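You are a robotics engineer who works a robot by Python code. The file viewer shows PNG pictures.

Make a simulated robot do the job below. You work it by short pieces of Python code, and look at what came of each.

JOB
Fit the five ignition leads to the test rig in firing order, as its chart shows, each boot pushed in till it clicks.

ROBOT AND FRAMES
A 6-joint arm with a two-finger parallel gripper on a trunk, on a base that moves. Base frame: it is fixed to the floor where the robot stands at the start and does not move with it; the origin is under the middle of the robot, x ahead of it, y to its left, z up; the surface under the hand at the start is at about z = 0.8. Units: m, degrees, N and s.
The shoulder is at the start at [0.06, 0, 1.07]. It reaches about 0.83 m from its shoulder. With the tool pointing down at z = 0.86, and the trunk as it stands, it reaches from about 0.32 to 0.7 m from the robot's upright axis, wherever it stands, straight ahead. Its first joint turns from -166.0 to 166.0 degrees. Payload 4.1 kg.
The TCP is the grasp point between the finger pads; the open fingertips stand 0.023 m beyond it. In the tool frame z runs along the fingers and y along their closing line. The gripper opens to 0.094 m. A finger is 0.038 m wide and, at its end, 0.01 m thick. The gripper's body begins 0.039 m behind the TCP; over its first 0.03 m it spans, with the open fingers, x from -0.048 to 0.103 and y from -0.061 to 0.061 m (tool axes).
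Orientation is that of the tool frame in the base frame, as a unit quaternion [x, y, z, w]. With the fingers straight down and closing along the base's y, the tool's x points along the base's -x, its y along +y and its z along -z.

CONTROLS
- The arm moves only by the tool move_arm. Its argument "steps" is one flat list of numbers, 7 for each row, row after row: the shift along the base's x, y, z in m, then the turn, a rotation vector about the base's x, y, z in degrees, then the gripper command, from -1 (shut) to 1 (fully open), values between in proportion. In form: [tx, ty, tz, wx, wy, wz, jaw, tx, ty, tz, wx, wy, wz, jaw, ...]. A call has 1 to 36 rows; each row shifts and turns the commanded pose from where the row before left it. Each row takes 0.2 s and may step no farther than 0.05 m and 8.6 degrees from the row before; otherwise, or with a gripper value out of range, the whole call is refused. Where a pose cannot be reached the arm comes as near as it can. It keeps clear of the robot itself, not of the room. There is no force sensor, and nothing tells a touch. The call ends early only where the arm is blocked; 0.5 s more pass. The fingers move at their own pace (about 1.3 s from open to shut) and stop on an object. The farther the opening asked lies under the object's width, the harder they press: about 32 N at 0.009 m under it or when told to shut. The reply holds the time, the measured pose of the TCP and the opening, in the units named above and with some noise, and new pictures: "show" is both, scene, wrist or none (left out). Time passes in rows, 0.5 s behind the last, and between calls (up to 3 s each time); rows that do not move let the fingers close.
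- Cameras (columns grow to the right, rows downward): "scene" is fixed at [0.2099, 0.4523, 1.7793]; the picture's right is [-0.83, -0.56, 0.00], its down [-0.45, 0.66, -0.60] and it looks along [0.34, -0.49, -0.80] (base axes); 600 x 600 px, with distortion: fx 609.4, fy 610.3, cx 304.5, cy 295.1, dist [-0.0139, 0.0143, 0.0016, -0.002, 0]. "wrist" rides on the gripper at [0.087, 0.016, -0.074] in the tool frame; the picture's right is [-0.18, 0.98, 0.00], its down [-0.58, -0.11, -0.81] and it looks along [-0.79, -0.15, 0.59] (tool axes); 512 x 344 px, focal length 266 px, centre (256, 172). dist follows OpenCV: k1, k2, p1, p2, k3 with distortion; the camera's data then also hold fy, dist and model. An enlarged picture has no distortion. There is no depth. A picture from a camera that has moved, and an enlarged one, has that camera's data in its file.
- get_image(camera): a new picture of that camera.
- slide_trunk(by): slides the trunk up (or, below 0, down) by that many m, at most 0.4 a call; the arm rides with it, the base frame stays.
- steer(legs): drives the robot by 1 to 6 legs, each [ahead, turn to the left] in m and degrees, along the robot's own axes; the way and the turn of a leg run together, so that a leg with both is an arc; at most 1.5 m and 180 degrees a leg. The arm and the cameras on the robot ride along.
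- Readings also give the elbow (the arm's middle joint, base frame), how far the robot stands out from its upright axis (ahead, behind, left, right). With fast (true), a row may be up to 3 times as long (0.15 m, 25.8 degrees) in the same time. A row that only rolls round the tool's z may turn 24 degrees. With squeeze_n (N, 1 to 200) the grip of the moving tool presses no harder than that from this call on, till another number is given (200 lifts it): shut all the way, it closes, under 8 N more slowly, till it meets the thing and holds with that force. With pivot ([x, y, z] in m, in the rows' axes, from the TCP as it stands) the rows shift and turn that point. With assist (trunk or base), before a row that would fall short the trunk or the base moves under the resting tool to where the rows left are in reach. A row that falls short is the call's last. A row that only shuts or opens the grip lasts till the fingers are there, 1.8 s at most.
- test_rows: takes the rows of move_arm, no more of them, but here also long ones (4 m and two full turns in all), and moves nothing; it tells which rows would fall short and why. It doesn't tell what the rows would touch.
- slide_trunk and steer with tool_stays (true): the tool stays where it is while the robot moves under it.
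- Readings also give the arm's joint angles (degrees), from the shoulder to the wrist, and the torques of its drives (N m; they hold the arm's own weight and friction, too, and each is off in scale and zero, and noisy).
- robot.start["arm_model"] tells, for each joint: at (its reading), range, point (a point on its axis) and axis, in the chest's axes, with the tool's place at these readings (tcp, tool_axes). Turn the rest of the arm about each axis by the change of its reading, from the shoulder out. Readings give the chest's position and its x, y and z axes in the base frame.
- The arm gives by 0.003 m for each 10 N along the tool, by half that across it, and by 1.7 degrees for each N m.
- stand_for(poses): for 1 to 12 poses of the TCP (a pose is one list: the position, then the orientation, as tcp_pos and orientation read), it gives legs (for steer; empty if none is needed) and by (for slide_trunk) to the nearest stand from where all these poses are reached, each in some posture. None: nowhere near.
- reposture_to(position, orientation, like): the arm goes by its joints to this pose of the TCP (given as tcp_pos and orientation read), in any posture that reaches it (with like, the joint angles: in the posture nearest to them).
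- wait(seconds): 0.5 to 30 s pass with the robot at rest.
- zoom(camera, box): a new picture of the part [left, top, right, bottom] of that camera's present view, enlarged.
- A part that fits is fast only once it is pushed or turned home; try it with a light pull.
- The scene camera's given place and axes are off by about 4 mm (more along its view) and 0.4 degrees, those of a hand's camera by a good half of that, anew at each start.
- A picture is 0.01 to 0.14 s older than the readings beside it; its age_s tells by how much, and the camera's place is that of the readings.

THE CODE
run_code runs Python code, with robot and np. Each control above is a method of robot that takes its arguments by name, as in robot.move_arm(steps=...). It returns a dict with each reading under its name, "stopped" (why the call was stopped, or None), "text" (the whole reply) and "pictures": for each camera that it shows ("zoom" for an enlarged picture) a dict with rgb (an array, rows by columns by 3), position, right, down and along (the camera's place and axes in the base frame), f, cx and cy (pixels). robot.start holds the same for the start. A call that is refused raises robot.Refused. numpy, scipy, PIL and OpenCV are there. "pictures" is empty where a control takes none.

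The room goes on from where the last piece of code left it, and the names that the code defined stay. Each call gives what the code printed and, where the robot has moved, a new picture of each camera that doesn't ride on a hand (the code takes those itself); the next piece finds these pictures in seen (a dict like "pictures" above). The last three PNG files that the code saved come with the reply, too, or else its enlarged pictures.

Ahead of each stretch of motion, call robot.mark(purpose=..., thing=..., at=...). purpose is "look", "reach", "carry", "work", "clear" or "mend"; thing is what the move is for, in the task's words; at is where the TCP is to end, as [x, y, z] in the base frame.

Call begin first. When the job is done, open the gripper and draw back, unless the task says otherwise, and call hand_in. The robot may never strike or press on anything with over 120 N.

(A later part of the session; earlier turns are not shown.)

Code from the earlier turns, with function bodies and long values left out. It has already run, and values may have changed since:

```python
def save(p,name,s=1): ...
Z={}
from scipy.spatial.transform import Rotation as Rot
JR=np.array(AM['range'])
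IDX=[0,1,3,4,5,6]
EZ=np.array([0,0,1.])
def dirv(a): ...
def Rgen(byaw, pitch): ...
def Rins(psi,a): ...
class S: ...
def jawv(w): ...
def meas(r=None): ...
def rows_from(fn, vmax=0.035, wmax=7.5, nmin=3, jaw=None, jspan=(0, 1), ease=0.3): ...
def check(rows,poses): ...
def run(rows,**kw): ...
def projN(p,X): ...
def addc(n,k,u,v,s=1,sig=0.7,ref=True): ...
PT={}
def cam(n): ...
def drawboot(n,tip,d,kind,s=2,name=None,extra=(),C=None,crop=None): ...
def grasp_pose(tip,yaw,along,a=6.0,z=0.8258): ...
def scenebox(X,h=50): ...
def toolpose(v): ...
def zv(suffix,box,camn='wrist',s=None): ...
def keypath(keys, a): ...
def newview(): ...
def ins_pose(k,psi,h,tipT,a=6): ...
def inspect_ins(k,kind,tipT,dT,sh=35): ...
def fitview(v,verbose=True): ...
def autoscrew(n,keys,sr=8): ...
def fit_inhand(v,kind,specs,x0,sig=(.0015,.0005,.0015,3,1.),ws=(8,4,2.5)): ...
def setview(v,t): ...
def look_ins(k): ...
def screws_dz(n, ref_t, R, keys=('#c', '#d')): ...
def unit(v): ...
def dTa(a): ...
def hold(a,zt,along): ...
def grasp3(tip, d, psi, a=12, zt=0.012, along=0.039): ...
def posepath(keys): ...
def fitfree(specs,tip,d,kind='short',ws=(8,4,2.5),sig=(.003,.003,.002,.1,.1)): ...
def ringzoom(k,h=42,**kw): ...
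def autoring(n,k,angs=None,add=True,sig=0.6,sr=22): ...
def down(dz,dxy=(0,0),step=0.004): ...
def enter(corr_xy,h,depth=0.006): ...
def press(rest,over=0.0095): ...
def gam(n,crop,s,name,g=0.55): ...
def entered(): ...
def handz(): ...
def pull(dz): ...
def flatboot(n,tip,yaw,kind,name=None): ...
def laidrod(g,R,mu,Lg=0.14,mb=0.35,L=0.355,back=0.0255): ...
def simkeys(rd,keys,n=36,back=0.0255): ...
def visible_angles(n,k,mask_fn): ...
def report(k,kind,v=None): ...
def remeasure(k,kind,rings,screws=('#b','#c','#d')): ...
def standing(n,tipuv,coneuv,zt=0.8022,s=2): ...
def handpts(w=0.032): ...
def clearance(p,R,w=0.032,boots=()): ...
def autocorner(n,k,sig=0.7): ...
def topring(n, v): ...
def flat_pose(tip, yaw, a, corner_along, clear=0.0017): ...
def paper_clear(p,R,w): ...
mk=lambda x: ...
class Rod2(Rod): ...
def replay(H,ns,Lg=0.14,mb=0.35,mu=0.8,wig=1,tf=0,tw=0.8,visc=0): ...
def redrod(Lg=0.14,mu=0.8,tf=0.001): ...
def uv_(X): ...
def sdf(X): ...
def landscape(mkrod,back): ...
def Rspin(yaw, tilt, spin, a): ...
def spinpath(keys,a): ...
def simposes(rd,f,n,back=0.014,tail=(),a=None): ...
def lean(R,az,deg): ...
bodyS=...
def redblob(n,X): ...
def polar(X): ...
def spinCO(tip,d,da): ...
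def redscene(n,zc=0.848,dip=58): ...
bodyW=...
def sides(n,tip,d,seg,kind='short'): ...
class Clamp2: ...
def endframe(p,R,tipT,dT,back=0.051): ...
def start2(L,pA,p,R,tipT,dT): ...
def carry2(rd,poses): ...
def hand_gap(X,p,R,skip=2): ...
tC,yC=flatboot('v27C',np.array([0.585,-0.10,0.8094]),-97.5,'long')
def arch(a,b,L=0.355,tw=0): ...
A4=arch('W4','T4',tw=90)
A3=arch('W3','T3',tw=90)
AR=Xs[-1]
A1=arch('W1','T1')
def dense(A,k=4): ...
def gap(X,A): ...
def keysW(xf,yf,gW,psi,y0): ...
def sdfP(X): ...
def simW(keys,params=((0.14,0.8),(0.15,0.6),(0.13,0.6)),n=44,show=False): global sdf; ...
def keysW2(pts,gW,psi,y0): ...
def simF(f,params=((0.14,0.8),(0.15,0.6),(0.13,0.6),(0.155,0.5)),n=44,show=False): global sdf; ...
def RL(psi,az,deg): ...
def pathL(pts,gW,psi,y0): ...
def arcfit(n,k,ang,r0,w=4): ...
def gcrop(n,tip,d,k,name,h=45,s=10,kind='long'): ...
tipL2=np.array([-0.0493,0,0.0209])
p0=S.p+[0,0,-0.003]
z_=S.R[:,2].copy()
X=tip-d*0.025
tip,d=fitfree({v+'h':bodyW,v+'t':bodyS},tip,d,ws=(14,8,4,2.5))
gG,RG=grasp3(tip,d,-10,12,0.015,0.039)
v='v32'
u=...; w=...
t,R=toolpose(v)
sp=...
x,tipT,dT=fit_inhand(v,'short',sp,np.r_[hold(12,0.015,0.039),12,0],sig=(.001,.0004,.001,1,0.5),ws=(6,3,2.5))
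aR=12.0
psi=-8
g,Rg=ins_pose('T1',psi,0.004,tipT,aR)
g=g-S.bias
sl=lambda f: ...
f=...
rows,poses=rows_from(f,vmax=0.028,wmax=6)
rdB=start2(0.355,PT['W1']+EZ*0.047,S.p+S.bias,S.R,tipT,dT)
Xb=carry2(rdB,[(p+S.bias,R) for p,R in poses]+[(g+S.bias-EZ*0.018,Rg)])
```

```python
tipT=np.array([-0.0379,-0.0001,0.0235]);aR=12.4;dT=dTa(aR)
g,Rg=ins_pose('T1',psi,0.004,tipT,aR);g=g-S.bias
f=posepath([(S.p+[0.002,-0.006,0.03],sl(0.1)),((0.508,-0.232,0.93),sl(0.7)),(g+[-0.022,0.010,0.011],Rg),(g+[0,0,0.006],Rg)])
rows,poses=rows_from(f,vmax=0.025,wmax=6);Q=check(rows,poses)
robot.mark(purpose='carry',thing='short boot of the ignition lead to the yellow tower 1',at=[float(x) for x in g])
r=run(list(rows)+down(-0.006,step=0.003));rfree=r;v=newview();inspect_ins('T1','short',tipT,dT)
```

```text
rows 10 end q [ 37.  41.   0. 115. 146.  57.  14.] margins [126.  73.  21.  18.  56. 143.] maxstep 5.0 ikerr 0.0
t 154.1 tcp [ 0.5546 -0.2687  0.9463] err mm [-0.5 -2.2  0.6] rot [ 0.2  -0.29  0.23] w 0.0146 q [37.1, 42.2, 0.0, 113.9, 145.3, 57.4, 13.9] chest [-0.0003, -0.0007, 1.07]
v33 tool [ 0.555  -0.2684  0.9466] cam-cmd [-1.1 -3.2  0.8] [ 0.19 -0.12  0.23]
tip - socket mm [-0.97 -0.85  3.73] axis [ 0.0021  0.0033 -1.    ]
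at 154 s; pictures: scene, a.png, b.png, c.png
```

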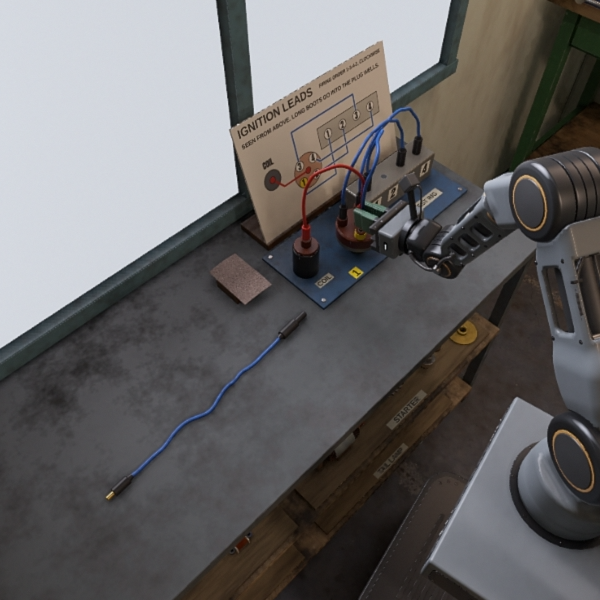

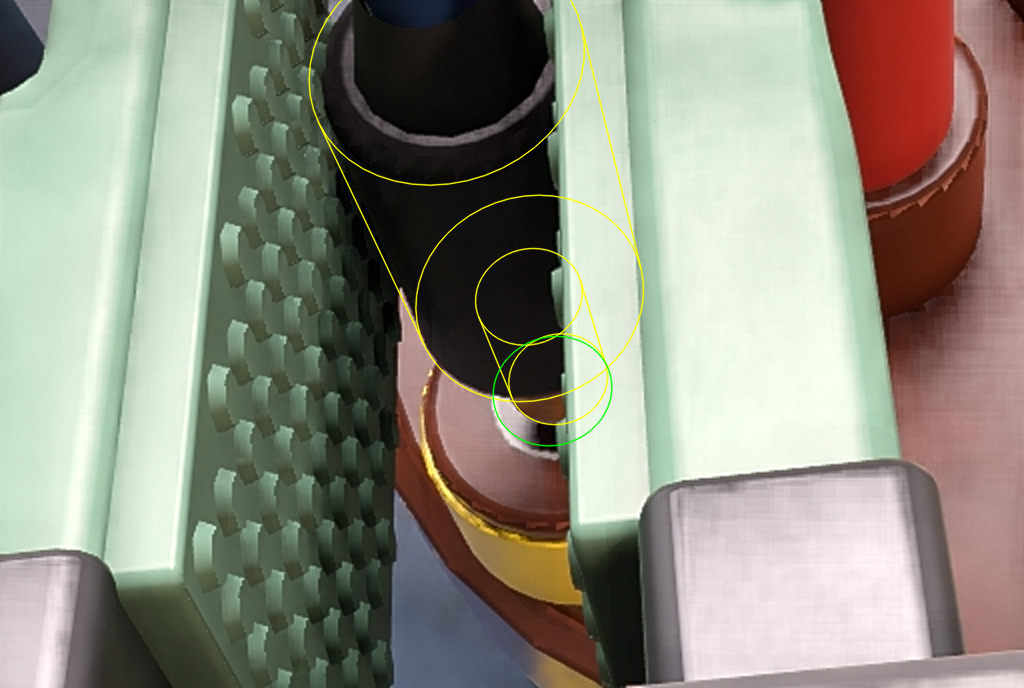

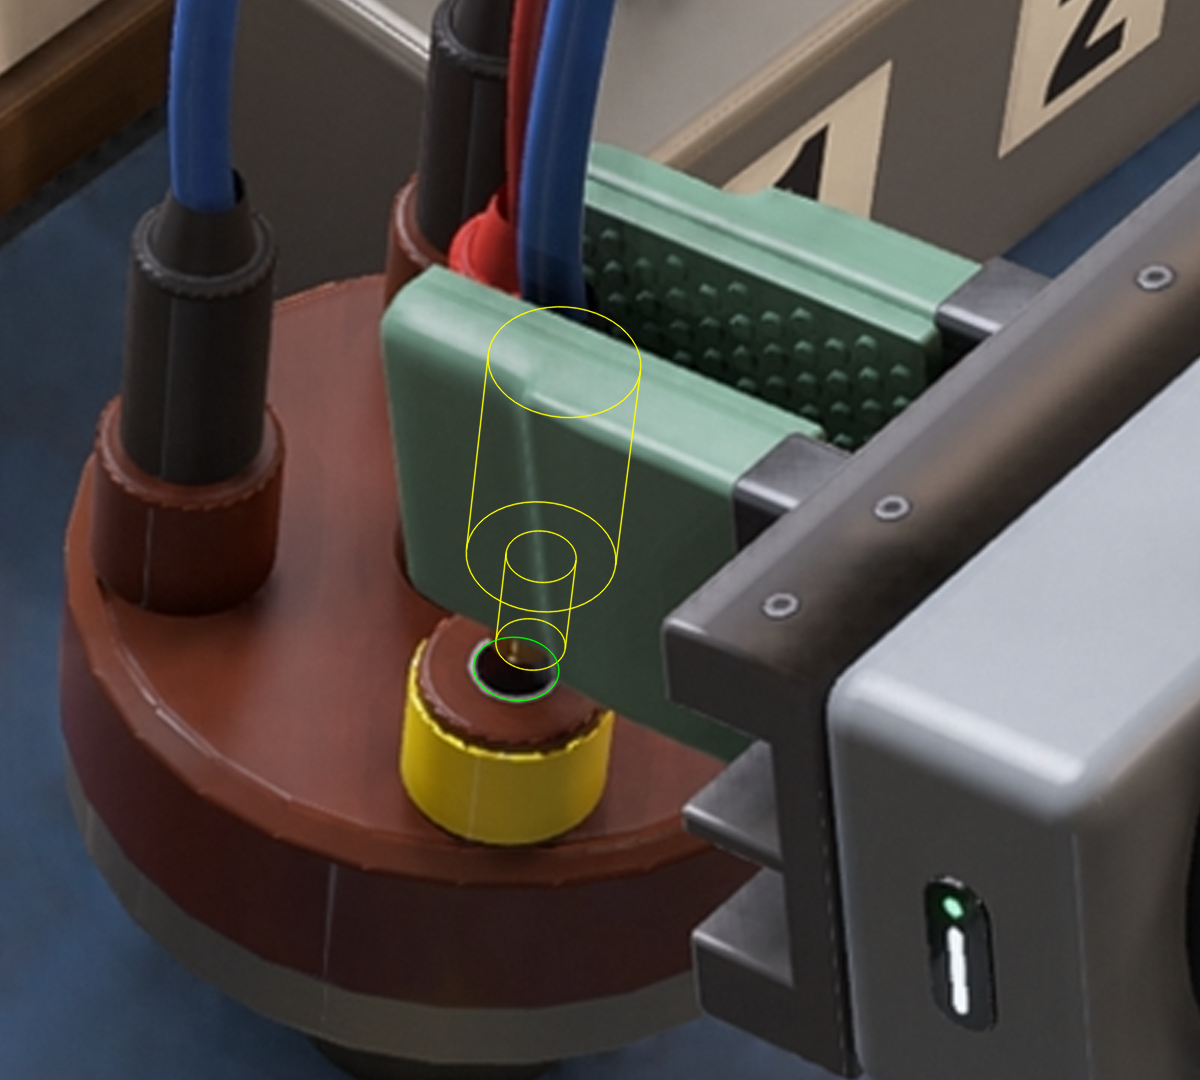

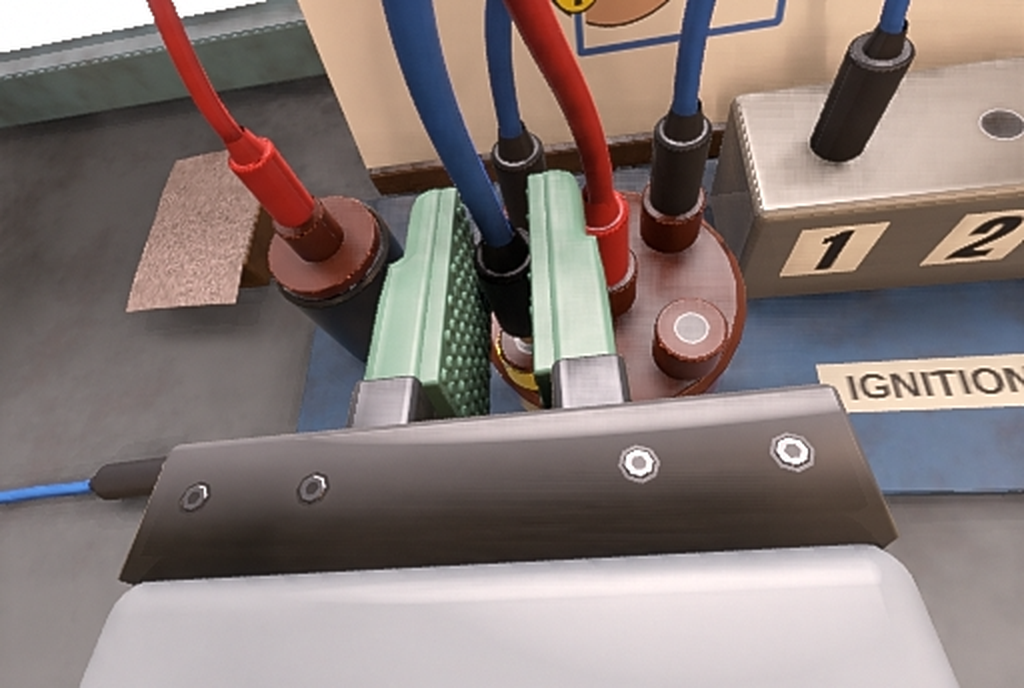

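```python
v='v33'
ringzoom('T2')
for k,(u,w) in {'#b':(1154,277),'#c':(892,508),'#d':(780,605)}.items(): addc('v33t',k,u+360,w+360,3,0.7,False)
fitview(v);e=report('T1','short')
zv('q',scenebox(PT['T1']+EZ*0.004,18),'scene');t,R=toolpose(v);gcrop('v33q',t+R@tipT,R@dT,'T1','c.png',110,4,'short')
```

```text
ring [260.76 177.35] r 4.59 n 60 rms 0.054
    v33rT2 T2 shift mm [-0.7   0.03  0.  ]
view v33 [0.65 0.02 0.29] [ 0.02  0.03 -0.01] res [0.  0.3 1.1 0.1 0.  0.3 0.  0.6] true-cmd [ 0.58 -1.93  1.19]
tip - socket mm [-0.35 -0.82  4.01] axis [ 0.0015  0.0036 -1.    ] bias [ 0.58 -1.93  1.19]
at 154 s; pictures: a.png, b.png, c.png
```

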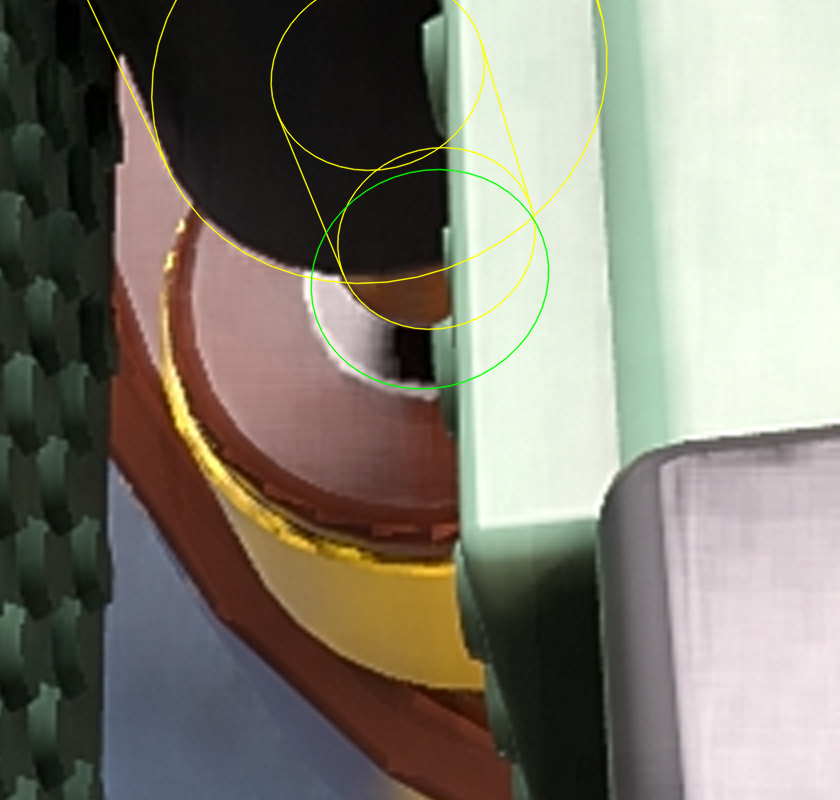

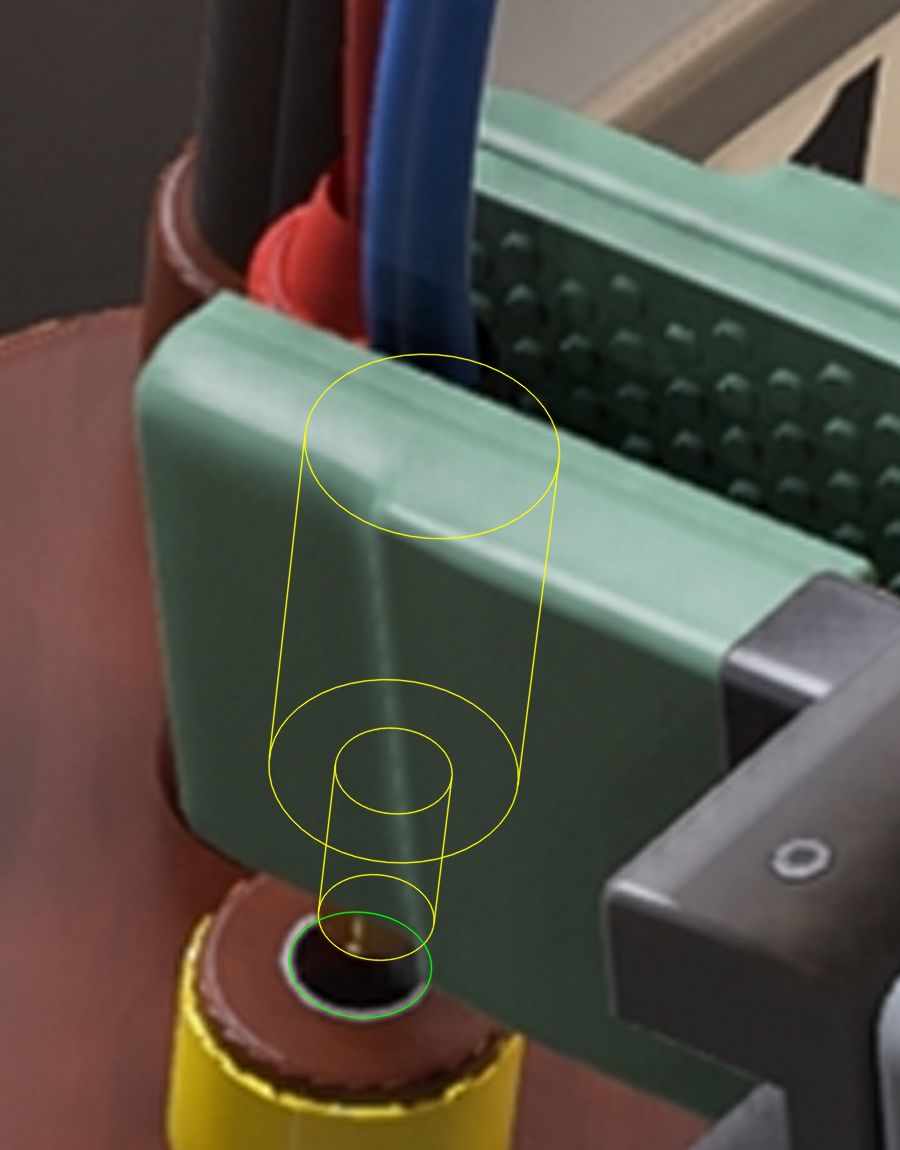

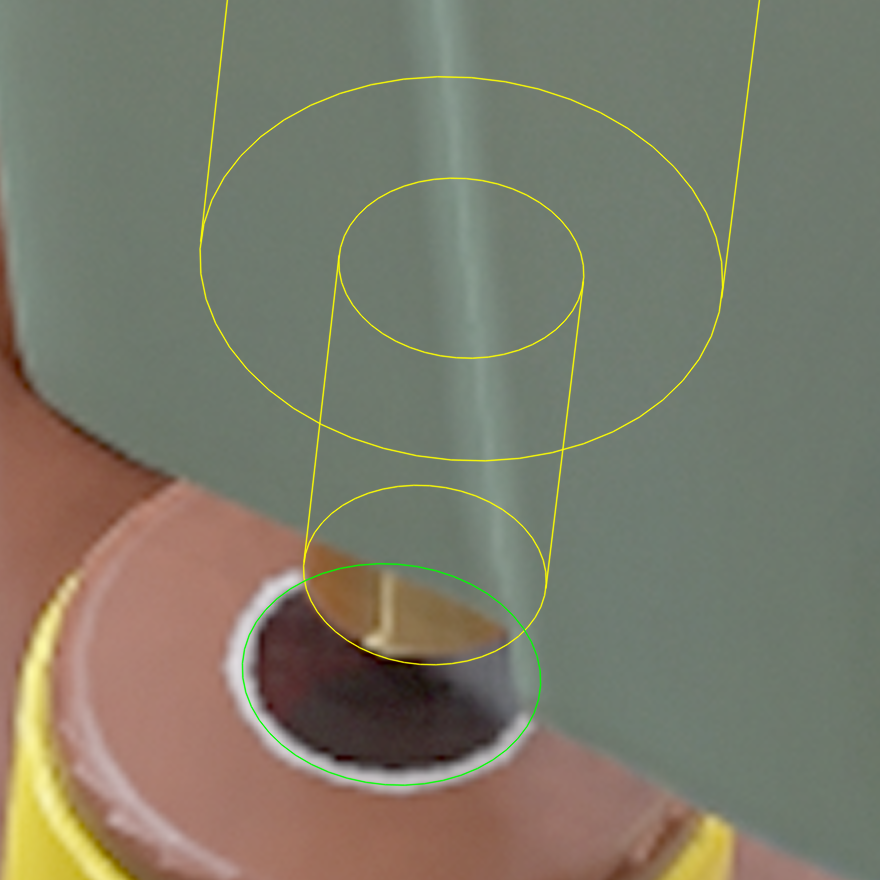

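```python
S.bias=toolpose('v33')[0]-S.p
robot.mark(purpose='work',thing='short boot of the ignition lead into the yellow tower 1',at=[float(x) for x in S.p+[-e[0],-e[1],-e[2]-0.0138]])
ok=enter(-e[:2]+[0.00005,0.00005],e[2],0.006)
if ok:
    press(0.0138-0.006,0.008)
print(ok,handz(),'expected',PT['T1'][2]-0.0138-(S.R@tipT)[2]);look_ins('T1')
```

```text
t 155.3 tcp [ 0.5559 -0.2662  0.9372] err mm [ 0.4 -0.6  1.5] rot [ 0.01 -0.44  0.08] w 0.0145 q [36.8, 43.7, 0.0, 113.6, 146.3, 58.5, 12.8] chest [-0.0007, -0.0006, 1.0701]
entered? F [-1.3  3.5 -5. ] lag mm 0.3
t 156.4 tcp [ 0.5551 -0.266   0.9285] err mm [-0.7 -0.4  8.6] rot [-0.35 -0.99  0.12] w 0.0145 q [36.8, 45.7, 0.0, 112.9, 146.9, 60.2, 11.6] chest [-0.001, 0.0001, 1.07]
pressed F [  5.9  -2.4 -23.3] lag mm 7.4 over 8.0
True 0.9301840016401137 expected 0.9290900706962786
at 156 s; pictures: scene, c.png, b.png
```

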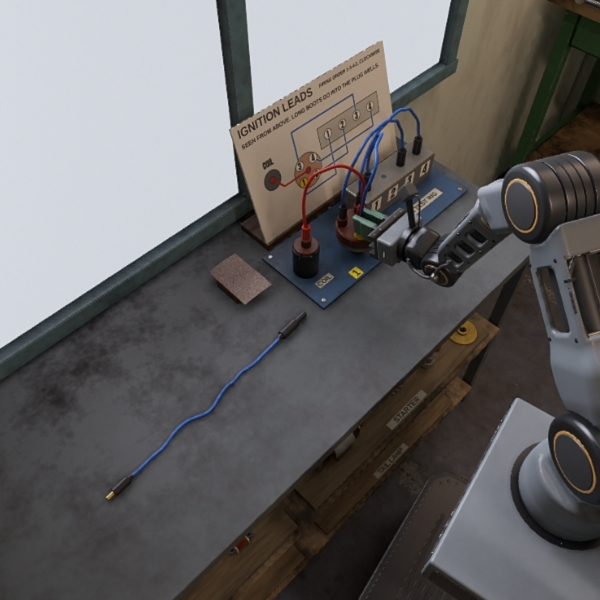

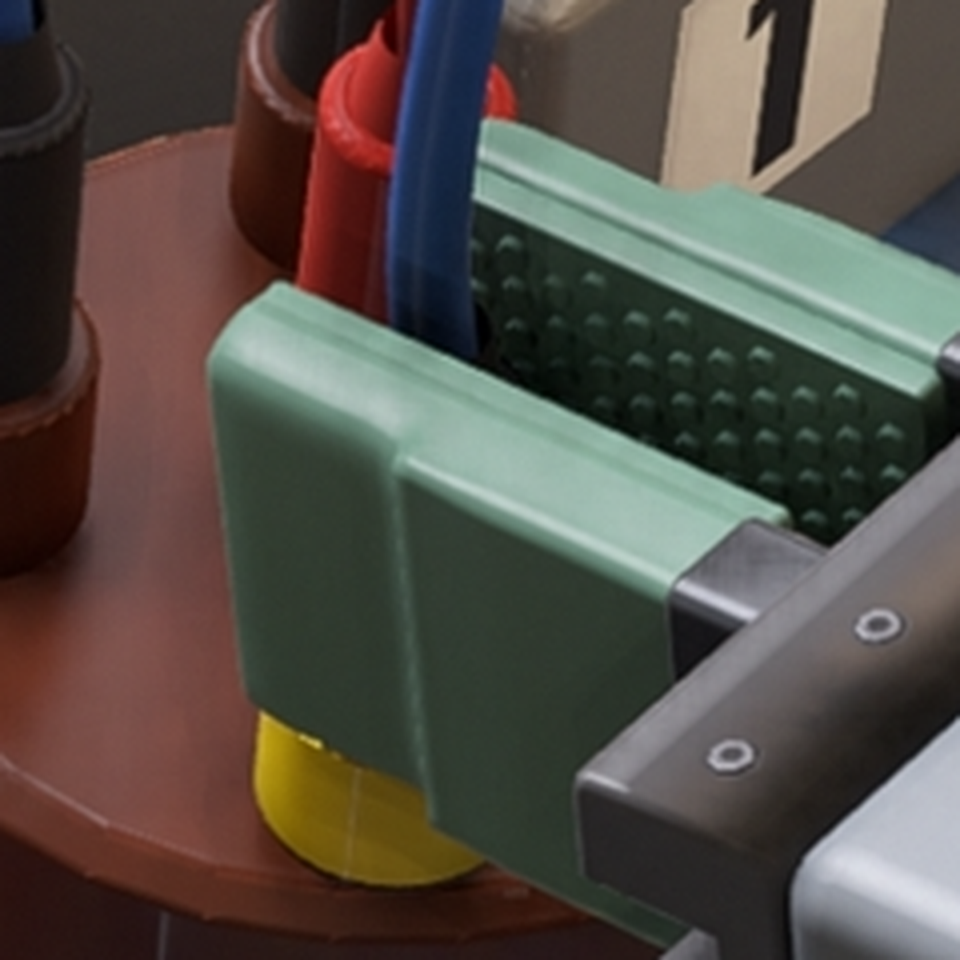

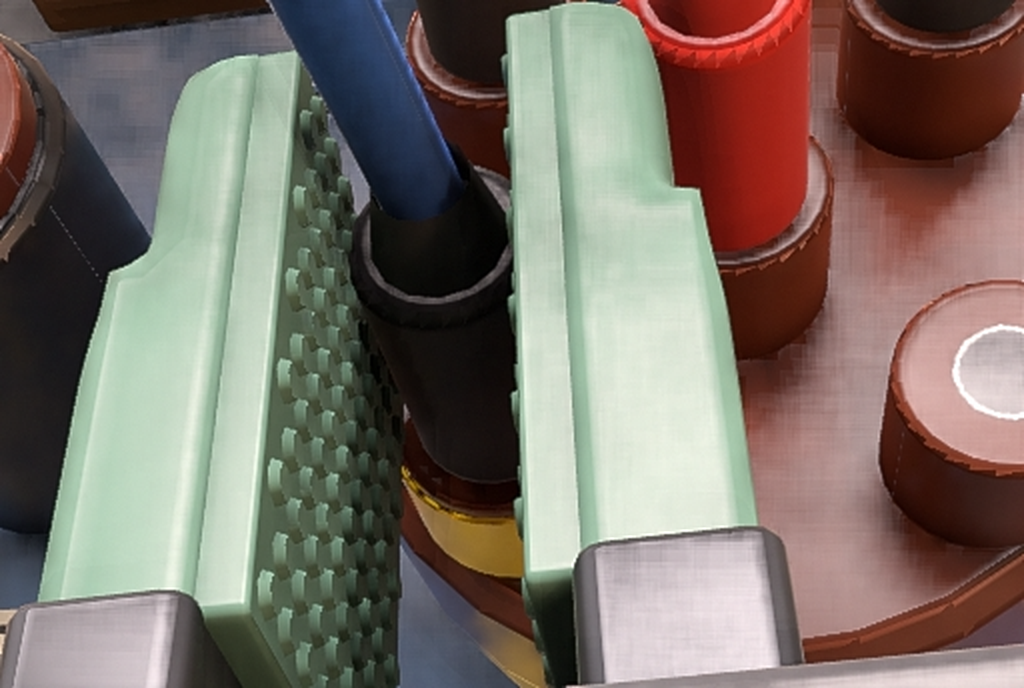

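```python
def depth(k,rings,screws=('#c','#d')):
    v=newview();setview(v,meas()[0]+[0.0005,-0.0005,0.0005])
    for r_ in rings: ringzoom(r_)
    zv('t',scenebox(PT[k]+EZ*0.02),'scene');autoscrew(v+'t',list(screws));fitview(v);t,R=toolpose(v);print('tip-socket',((t+R@tipT-PT[k])*1000).round(2))
depth('T1',['T2'])
robot.mark(purpose='work',thing='light pull on the boot in the yellow tower 1',at=[float(x) for x in S.p+[0,0,0.0115]])
pull(0.0115);depth('T1',['T2']);look_ins('T1');zv('s',[290,95,450,255],'scene',2)
```

```text
v34 tool [ 0.5552 -0.2672  0.9255] cam-cmd [-2.2 -2.8  8.5] [-0.33 -1.11  0.04]
ring [246.92 170.57] r 4.62 n 60 rms 0.057
    v34rT2 T2 shift mm [0.2  0.64 0.  ]
#c 2.95 -1.5 -2.0 [407.2407 336.109 ]
#d 2.93 -1.0 -2.5 [370.6466 368.2446]
view v34 [ 0.16 -0.8  -0.48] [ 0.02  0.05 -0.06] res [0.2 0.6 2.  1.1 1.5 1.5] true-cmd [-0.04 -1.71  8.63]
tip-socket [  0.43  -0.17 -14.08]
t 157.2 tcp [ 0.5561 -0.2665  0.9273] err mm [ 0.6 -0.9 -4.1] rot [ 0.03  0.13 -0.08] w 0.0145 q [36.8, 44.7, 0.0, 113.3, 146.6, 58.7, 12.2] chest [0.0014, -0.0002, 1.0695]
pull F [-3.   5.2  8.4]
v35 tool [ 0.5557 -0.2675  0.9298] cam-cmd [-1.1 -3.3 -2.4] [0.15 0.15 0.04]
ring [247.17 177.28] r 4.55 n 60 rms 0.063
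    v35rT2 T2 shift mm [-0.3   0.89  0.  ]
#c 2.74 0.25 -4.25 [405.1904 330.05  ]
#d 2.83 0.5 -4.0 [368.3888 362.6721]
view v35 [ 0.1  -0.74  0.56] [ 0.02  0.03 -0.03] res [0.  0.4 0.8 1.2 0.5 0.9] true-cmd [ 1.2  -2.16 -3.02]
tip-socket [  0.46  -0.25 -14.58]
at 157 s; pictures: scene, c.png, b.png, v35s.png
```

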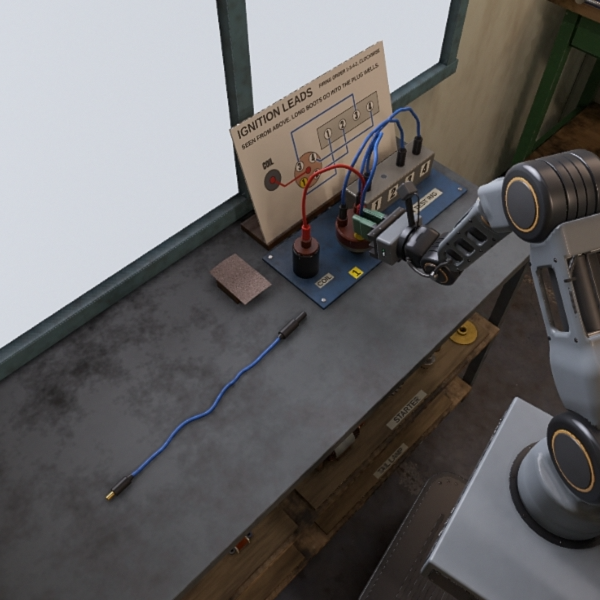

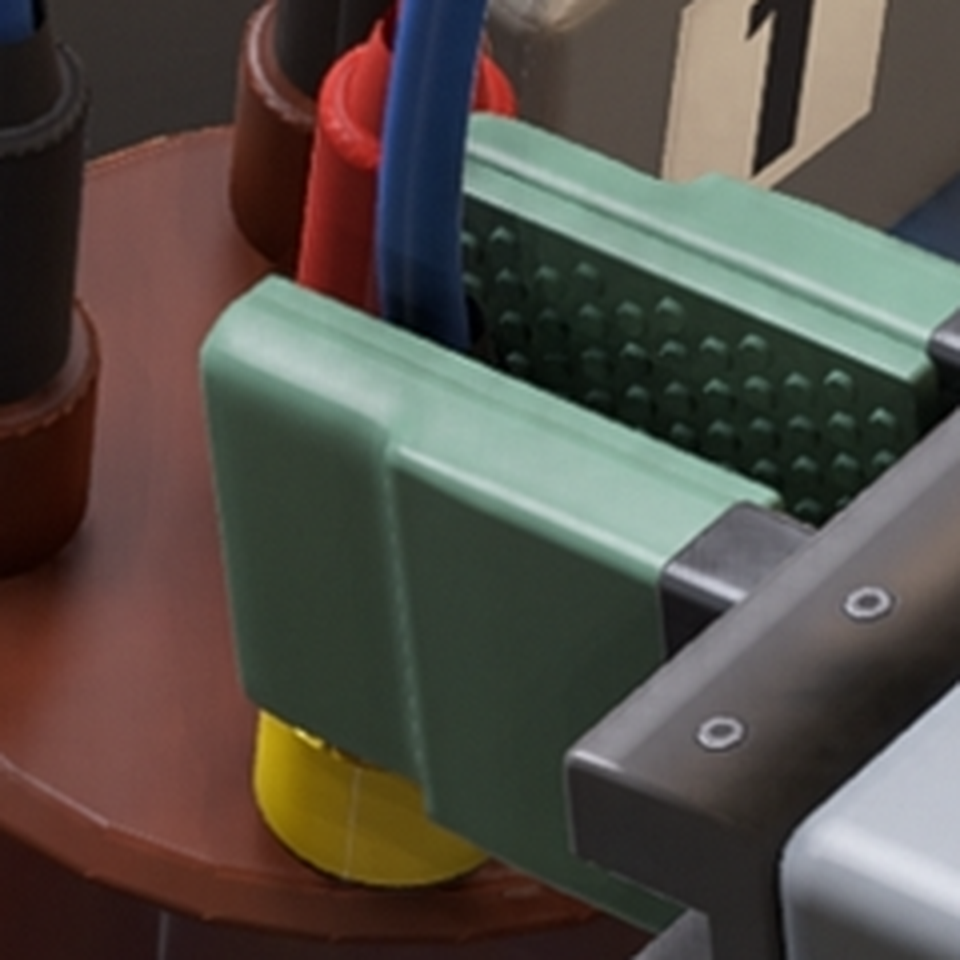

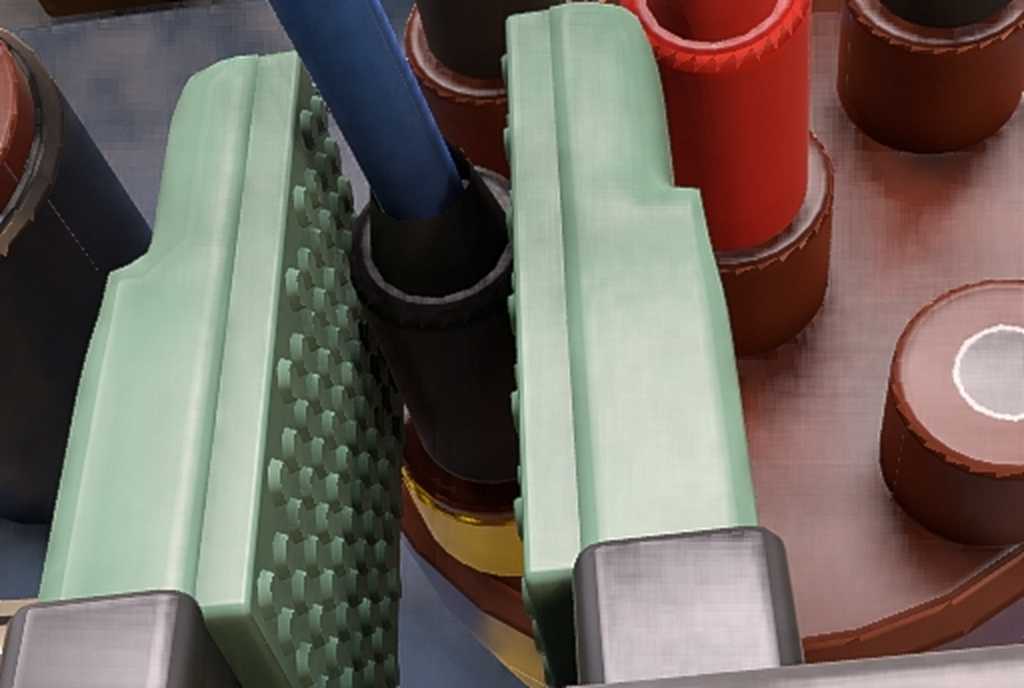

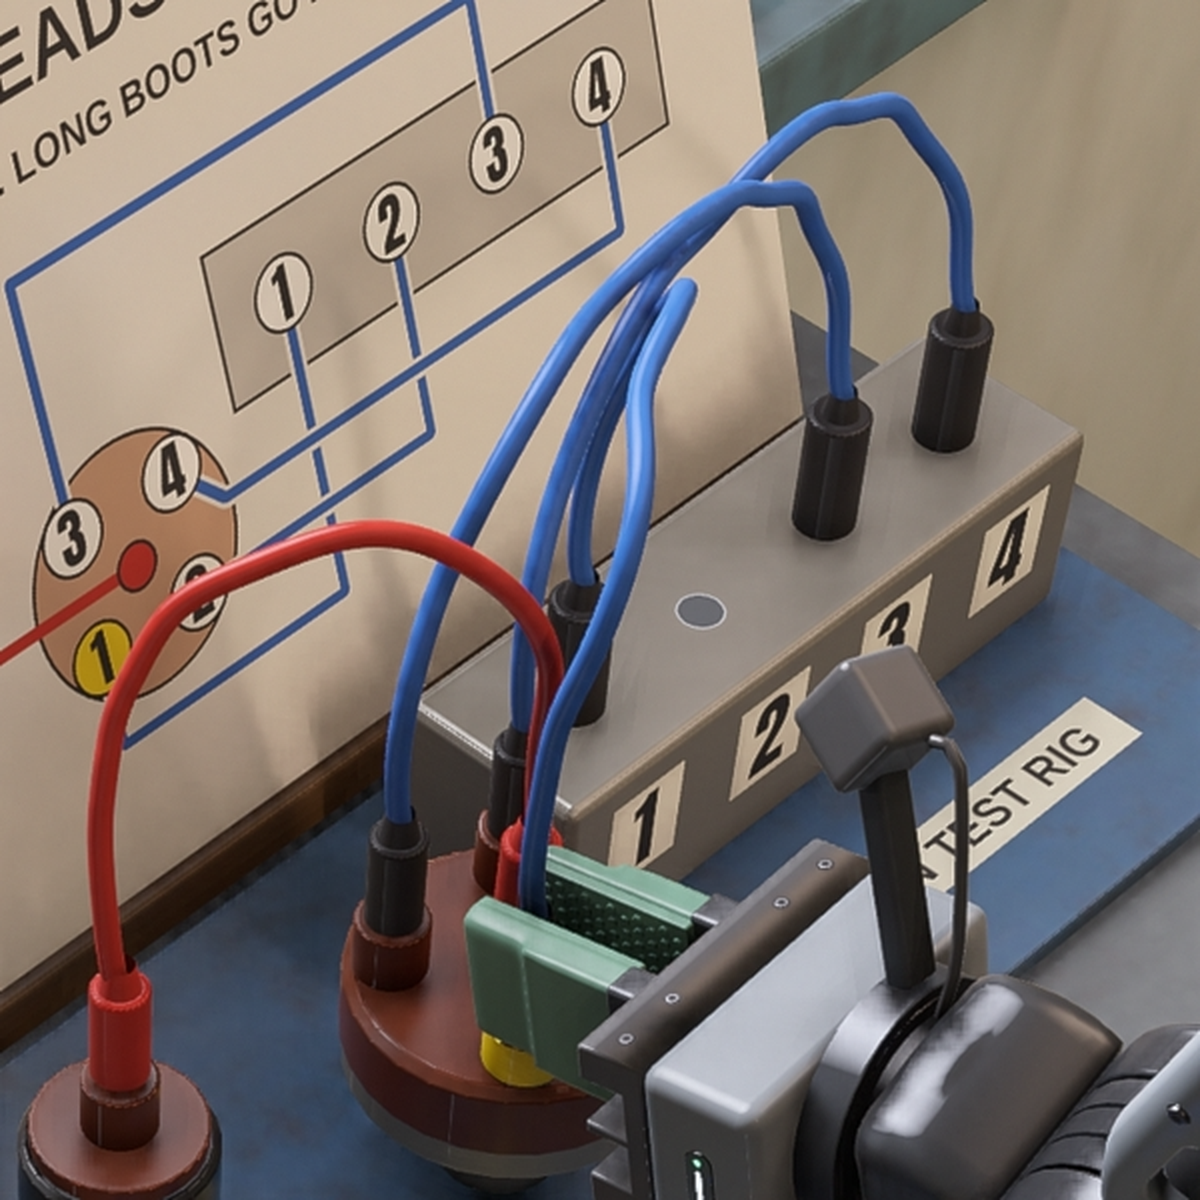

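```python
zv('C',[255,285,335,365],'scene');tC,yC=flatboot('v35C',tC,yC,'long')
S.bias=np.array([0.0007,-0.0008,0.0015])
gC,RC=grasp_pose(tC,yC,0.050,z=0.8255);gC=gC-S.bias
p0=S.p+[0,0,-0.0025];z_=S.R[:,2].copy();y0,pt0=psi-180,aR-90
print(np.degrees(Rot.from_matrix(Rgen(y0,pt0)@S.R.T).magnitude()))
keys=[(p0,y0,pt0),(p0-z_*0.028,y0,pt0),(p0-z_*0.048+[0,0.014,0.003],y0+3,pt0+4),([0.525,-0.14,0.94],-143,-38),(gC+[-0.003,0.0,0.055],yC-4,2),(gC+[0,0.002,0.02],yC,6),(gC,yC,6)]
p_,j_=S.p.copy(),S.jaw;S.p=p0;S.jaw=jawv(0.024)
rows,poses=rows_from(keypath(keys,6),jaw=jawv(0.038),jspan=(0.3,0.7));S.p,S.jaw=p_,j_
Q=check(rows,poses);cl=[min(v[1] for v in clearance(p+S.bias,R,0.024 if i<5 else 0.038,('T3','T4','CO','TC')).values()) for i,(p,R) in enumerate(poses)];print(cl)
print([min(min(hand_gap(A,p+S.bias,R,1).values()) for A in (AR,A1)) for p,R in poses])
marg=np.minimum(Q-JR[:,0],JR[:,1]-Q)[:,IDX].min()
if marg>4 and min(cl[:-1])>2:
    robot.mark(purpose='clear',thing='boot in the yellow tower 1',at=[float(x) for x in p0-z_*0.05])
    run([[0,0,-0.0025,0,0,0,jawv(0.024)],[0,0,0,0,0,0,jawv(0.024)]])
    robot.mark(purpose='reach',thing='long boot of the ignition lead for cylinder 2',at=[float(x) for x in gC])
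    r=run(rows);v=newview();zv('a',[170,60,360,260]);drawboot(v+'a',tC,dirv(yC),'long',2,'a.png');zv('s',[290,95,450,255],'scene',2)
```

```text
fit [  0.5851  -0.0983 -95.8894] med|res| 0.41 sd [0.0001 0.0001 0.1037]
2.4355903600139728e-14
rows 22 end q [ 3. 54.  0. 83. -9. 44. 99.] margins [124.  64.  23.  18.  54.  73.] maxstep 12.0 ikerr 0.0
[7.0, 15.6, 37.5, 42.1, 48.7, 51.9, 60.7, 70.1, 78.5, 80.7, 82.4, 83.3, 83.2, 83.0, 78.1, 78.7, 81.3, 69.9, 52.1, 23.2, 6.3, 0.6]
[13, 14, 30, 36, 47, 61, 63, 62, 66, 72, 77, 79, 79, 83, 80, 78, 80, 89, 101, 107, 107, 107]
t 158.1 tcp [ 0.5552 -0.265   0.929 ] err mm [-0.3  0.6  0.1] rot [ 0.03  0.13 -0.08] w 0.0234 q [36.7, 44.6, 0.0, 113.4, 146.7, 58.5, 12.1] chest [-0.0001, 0.0005, 1.0698]
t 163.2 tcp [ 0.5905 -0.0455  0.8245] err mm [0.8 0.6 0.5] rot [ 0.32 -0.   -0.04] w 0.0381 q [3.0, 54.7, 0.0, 82.0, -8.2, 43.9, 98.9] chest [-0.0002, 0.0006, 1.0698]
v36 tool [ 0.5905 -0.0459  0.8255] cam-cmd [1.2 1.2 2.9] [ 0.27 -0.08 -0.05]
at 163 s; pictures: scene, a.png, v36s.png
```

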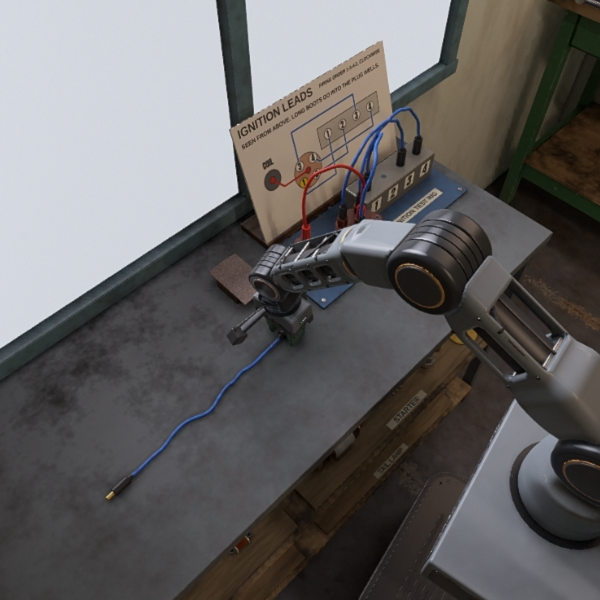

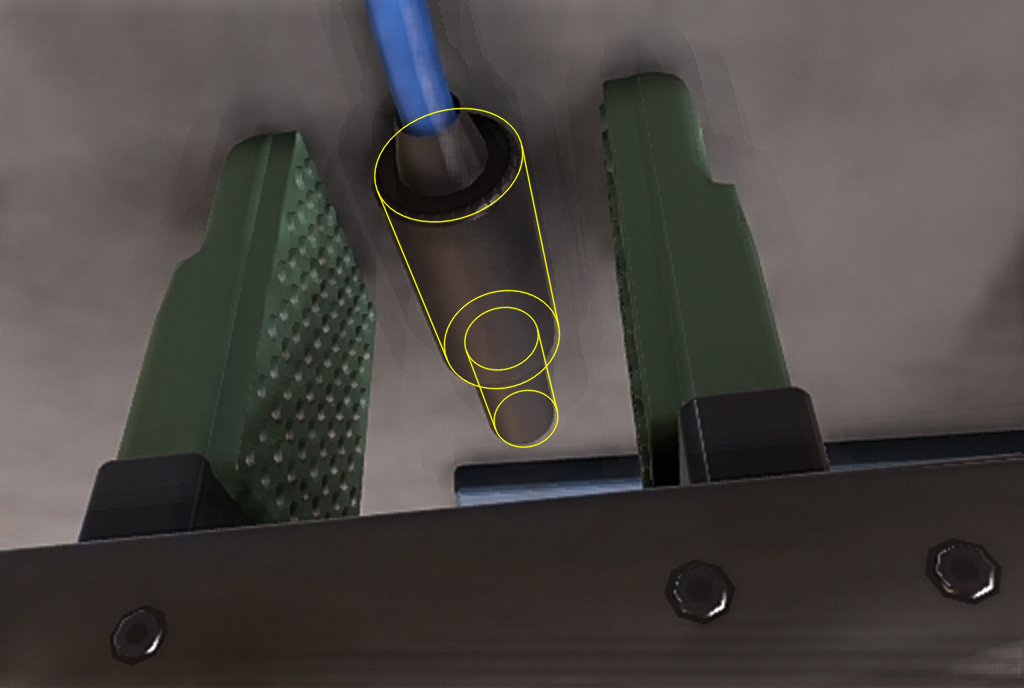

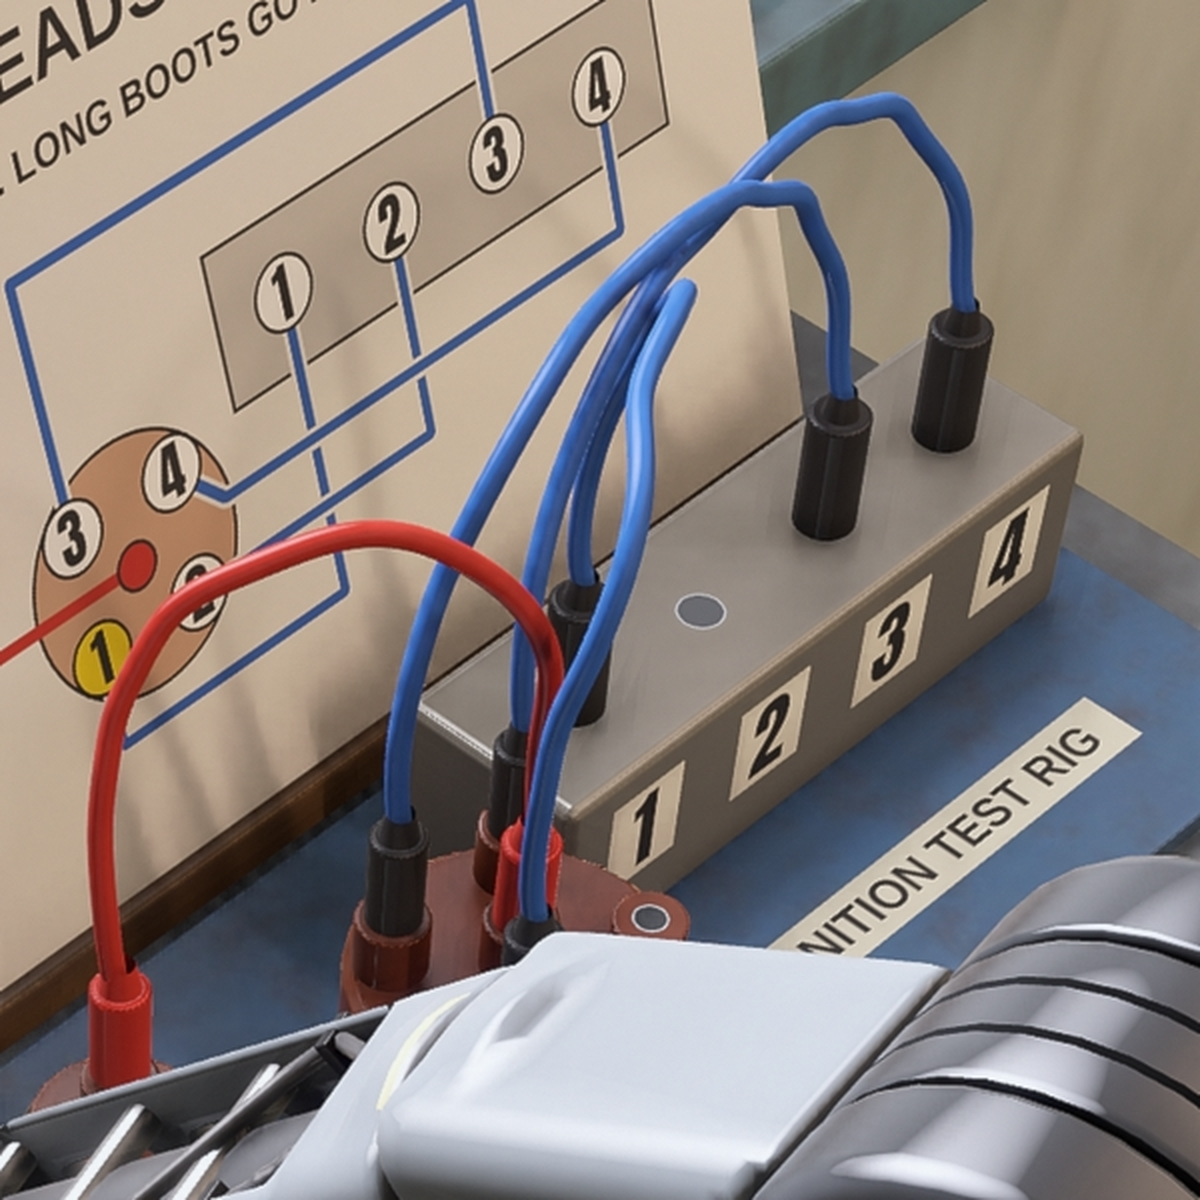

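```python
r=run([[0,0,0,0,0,0,-1]]);v=newview();zv('a',[190,85,340,205]);t,R=toolpose(v)
tipT=tipL2+[-0.0008,0,0.0];dT=dTa(6);drawboot(v+'a',t+R@tipT,R@dT,'long',2,'a.png')
POSTS=[('TC',0.010,1.04),('T1',0.010,1.04),('T4',0.009,1.0),('T3',0.009,1.0),('CO',0.009,1.03)]
psi=-5;S.bias=np.array([0.0,-0.0012,0.0006])
gW,RW=ins_pose('W2',psi,0.0038,tipT,6);gW=gW-S.bias;print(gW,clearance(gW+S.bias-EZ*0.032,RW,0.032,('T3','T4','TC','W1','W3')))
def pathL2(pts,gW,psi,y0):
    g0=S.p.copy()
    return posepath([(g0+[-0.012,-0.008,0.03],Rgen(y0,1))]+[(p,RL(*o)) for p,o in pts]+[(gW+[-0.035,-0.006,0.008],Rins(psi,6)),(gW+[0,0,0.006],Rins(psi,6))])
cands={'a':[([0.49,-0.15,0.885],(64,72,62)),([0.41,-0.33,0.92],(32,68,34)),([0.405,-0.49,0.94],(6,90,12)),([0.49,-0.50,0.943],(-4,105,5))],
       'b':[([0.48,-0.15,0.885],(64,72,62)),([0.39,-0.33,0.92],(32,72,34)),([0.39,-0.48,0.94],(6,100,14)),([0.48,-0.495,0.943],(-4,120,8))]}
for k,pts in cands.items():
    f=pathL2(pts,gW,psi,yC);rows,poses=rows_from(f,vmax=0.033,wmax=6.5);print(k);check(rows,poses);simF(f,params=((0.14,0.8),(0.15,0.6),(0.155,0.5)),n=50,show=True)
```

```text
t 164.0 tcp [ 0.5903 -0.0454  0.8245] err mm [0.6 0.7 0.5] rot [ 0.4   0.07 -0.04] w 0.0166 q [3.0, 54.7, 0.0, 82.0, -8.1, 43.9, 98.7] chest [-0.0002, 0.0006, 1.0697]
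v37 tool [ 0.5904 -0.0458  0.8255] cam-cmd [1.  1.3 2.9] [ 0.36 -0.08 -0.03]
[ 0.6061 -0.4488  0.931 ] {'fingers': ('block', 2.3), 'body': ('block', 21.5), 'cam': ('bootW3', 81.7), 'wrist': ('plate', 60.0)}
a
rows 28 end q [ 50.  66.   0.  67. 121.  54.  39.] margins [93. 52. 34. 43. 39. 74.] maxstep 10.0 ikerr 0.0
  0.14 hover tip [ 0.4934 -0.2177  0.8038] cone [ 0.5078 -0.2391  0.8443] az 124.0 dip 57.0 top 1.019 r to cap 0.101 contacts [18]
     hand 44 min x 0.493 min y -0.218 max z 0.809
[[0.633, 0.374], [0.631, 0.347], [0.621, 0.292], [0.605, 0.229], [0.587, 0.161], [0.565, 0.089], [0.543, 0.017], [0.524, -0.069], [0.504, -0.157], [0.493, -0.203], [0.493, -0.215], [0.493, -0.218], [0.493, -0.218]]
     seated tip [ 0.4933 -0.2174  0.8035] cone [ 0.5047 -0.239   0.8448] az 118.0 dip 59.0 top 0.996 r to cap 0.103 contacts [18]
  0.15 hover tip [ 0.4944 -0.2256  0.8039] cone [ 0.507  -0.2448  0.846 ] az 123.0 dip 61.0 top 1.021 r to cap 0.098 contacts [18]
     hand 45 min x 0.493 min y -0.23 max z 0.809
[[0.633, 0.374], [0.631, 0.347], [0.62, 0.292], [0.606, 0.228], [0.588, 0.159], [0.566, 0.085], [0.545, 0.012], [0.527, -0.077], [0.507, -0.167], [0.494, -0.213], [0.494, -0.227], [0.494, -0.229], [0.494, -0.226]]
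     seated tip [ 0.4893 -0.2156  0.8036] cone [ 0.5014 -0.2375  0.8446] az 119.0 dip 59.0 top 0.995 r to cap 0.107 contacts [18]
  0.155 hover tip [ 0.5836 -0.1883  0.8134] cone [ 0.5846 -0.214   0.8539] az 92.0 dip 58.0 top 1.023 r to cap 0.084 contacts [ 9 10 11 18]
     hand 46 min x 0.492 min y -0.237 max z 0.813
[[0.633, 0.374], [0.63, 0.348], [0.62, 0.292], [0.606, 0.228], [0.589, 0.158], [0.567, 0.083], [0.547, 0.009], [0.529, -0.082], [0.509, -0.172], [0.493, -0.218], [0.496, -0.234], [0.512, -0.224], [0.536, -0.206]]
     seated tip [ 0.5883 -0.1871  0.8142] cone [ 0.5878 -0.2128  0.8548] az 89.0 dip 58.0 top 1.002 r to cap 0.085 contacts [ 9 10 11]
b
rows 28 end q [ 50.  66.   0.  67. 121.  54.  39.] margins [91. 52. 31. 43. 36. 74.] maxstep 11.0 ikerr 0.0
  0.14 hover tip [ 0.4719 -0.2186  0.8039] cone [ 0.4892 -0.2421  0.842 ] az 126.0 dip 53.0 top 1.016 r to cap 0.115 contacts [18]
     hand 43 min x 0.463 min y -0.219 max z 0.809
[[0.633, 0.374], [0.631, 0.346], [0.62, 0.291], [0.603, 0.228], [0.58, 0.159], [0.552, 0.086], [0.526, 0.016], [0.502, -0.066], [0.479, -0.148], [0.464, -0.19], [0.463, -0.206], [0.463, -0.211], [0.468, -0.215]]
     seated tip [ 0.4719 -0.2185  0.8036] cone [ 0.4866 -0.242   0.8428] az 122.0 dip 55.0 top 0.993 r to cap 0.117 contacts [18]
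  0.15 hover tip [ 0.4752 -0.2316  0.8039] cone [ 0.4904 -0.2514  0.845 ] az 127.0 dip 59.0 top 1.019 r to cap 0.11 contacts [18]
     hand 44 min x 0.452 min y -0.232 max z 0.809
[[0.633, 0.374], [0.631, 0.347], [0.619, 0.292], [0.603, 0.228], [0.58, 0.157], [0.552, 0.083], [0.525, 0.011], [0.501, -0.073], [0.474, -0.156], [0.455, -0.199], [0.453, -0.219], [0.454, -0.225], [0.467, -0.23]]
     seated tip [ 0.4711 -0.2248  0.8036] cone [ 0.4851 -0.2462  0.8442] az 123.0 dip 58.0 top 0.995 r to cap 0.117 contacts [18]
  0.155 hover tip [ 0.514  -0.2155  0.804 ] cone [ 0.5246 -0.236   0.846 ] az 117.0 dip 61.0 top 1.021 r to cap 0.09 contacts [18]
     hand 45 min x 0.443 min y -0.234 max z 0.809
[[0.633, 0.374], [0.63, 0.347], [0.619, 0.292], [0.603, 0.227], [0.581, 0.156], [0.552, 0.081], [0.525, 0.009], [0.501, -0.076], [0.471, -0.16], [0.447, -0.202], [0.443, -0.225], [0.448, -0.233], [0.5, -0.217]]
     seated tip [ 0.5062 -0.1947  0.8038] cone [ 0.5177 -0.2204  0.8427] az 114.0 dip 54.0 top 0.992 r to cap 0.106 contacts [18]
at 164 s; pictures: scene, a.png
```

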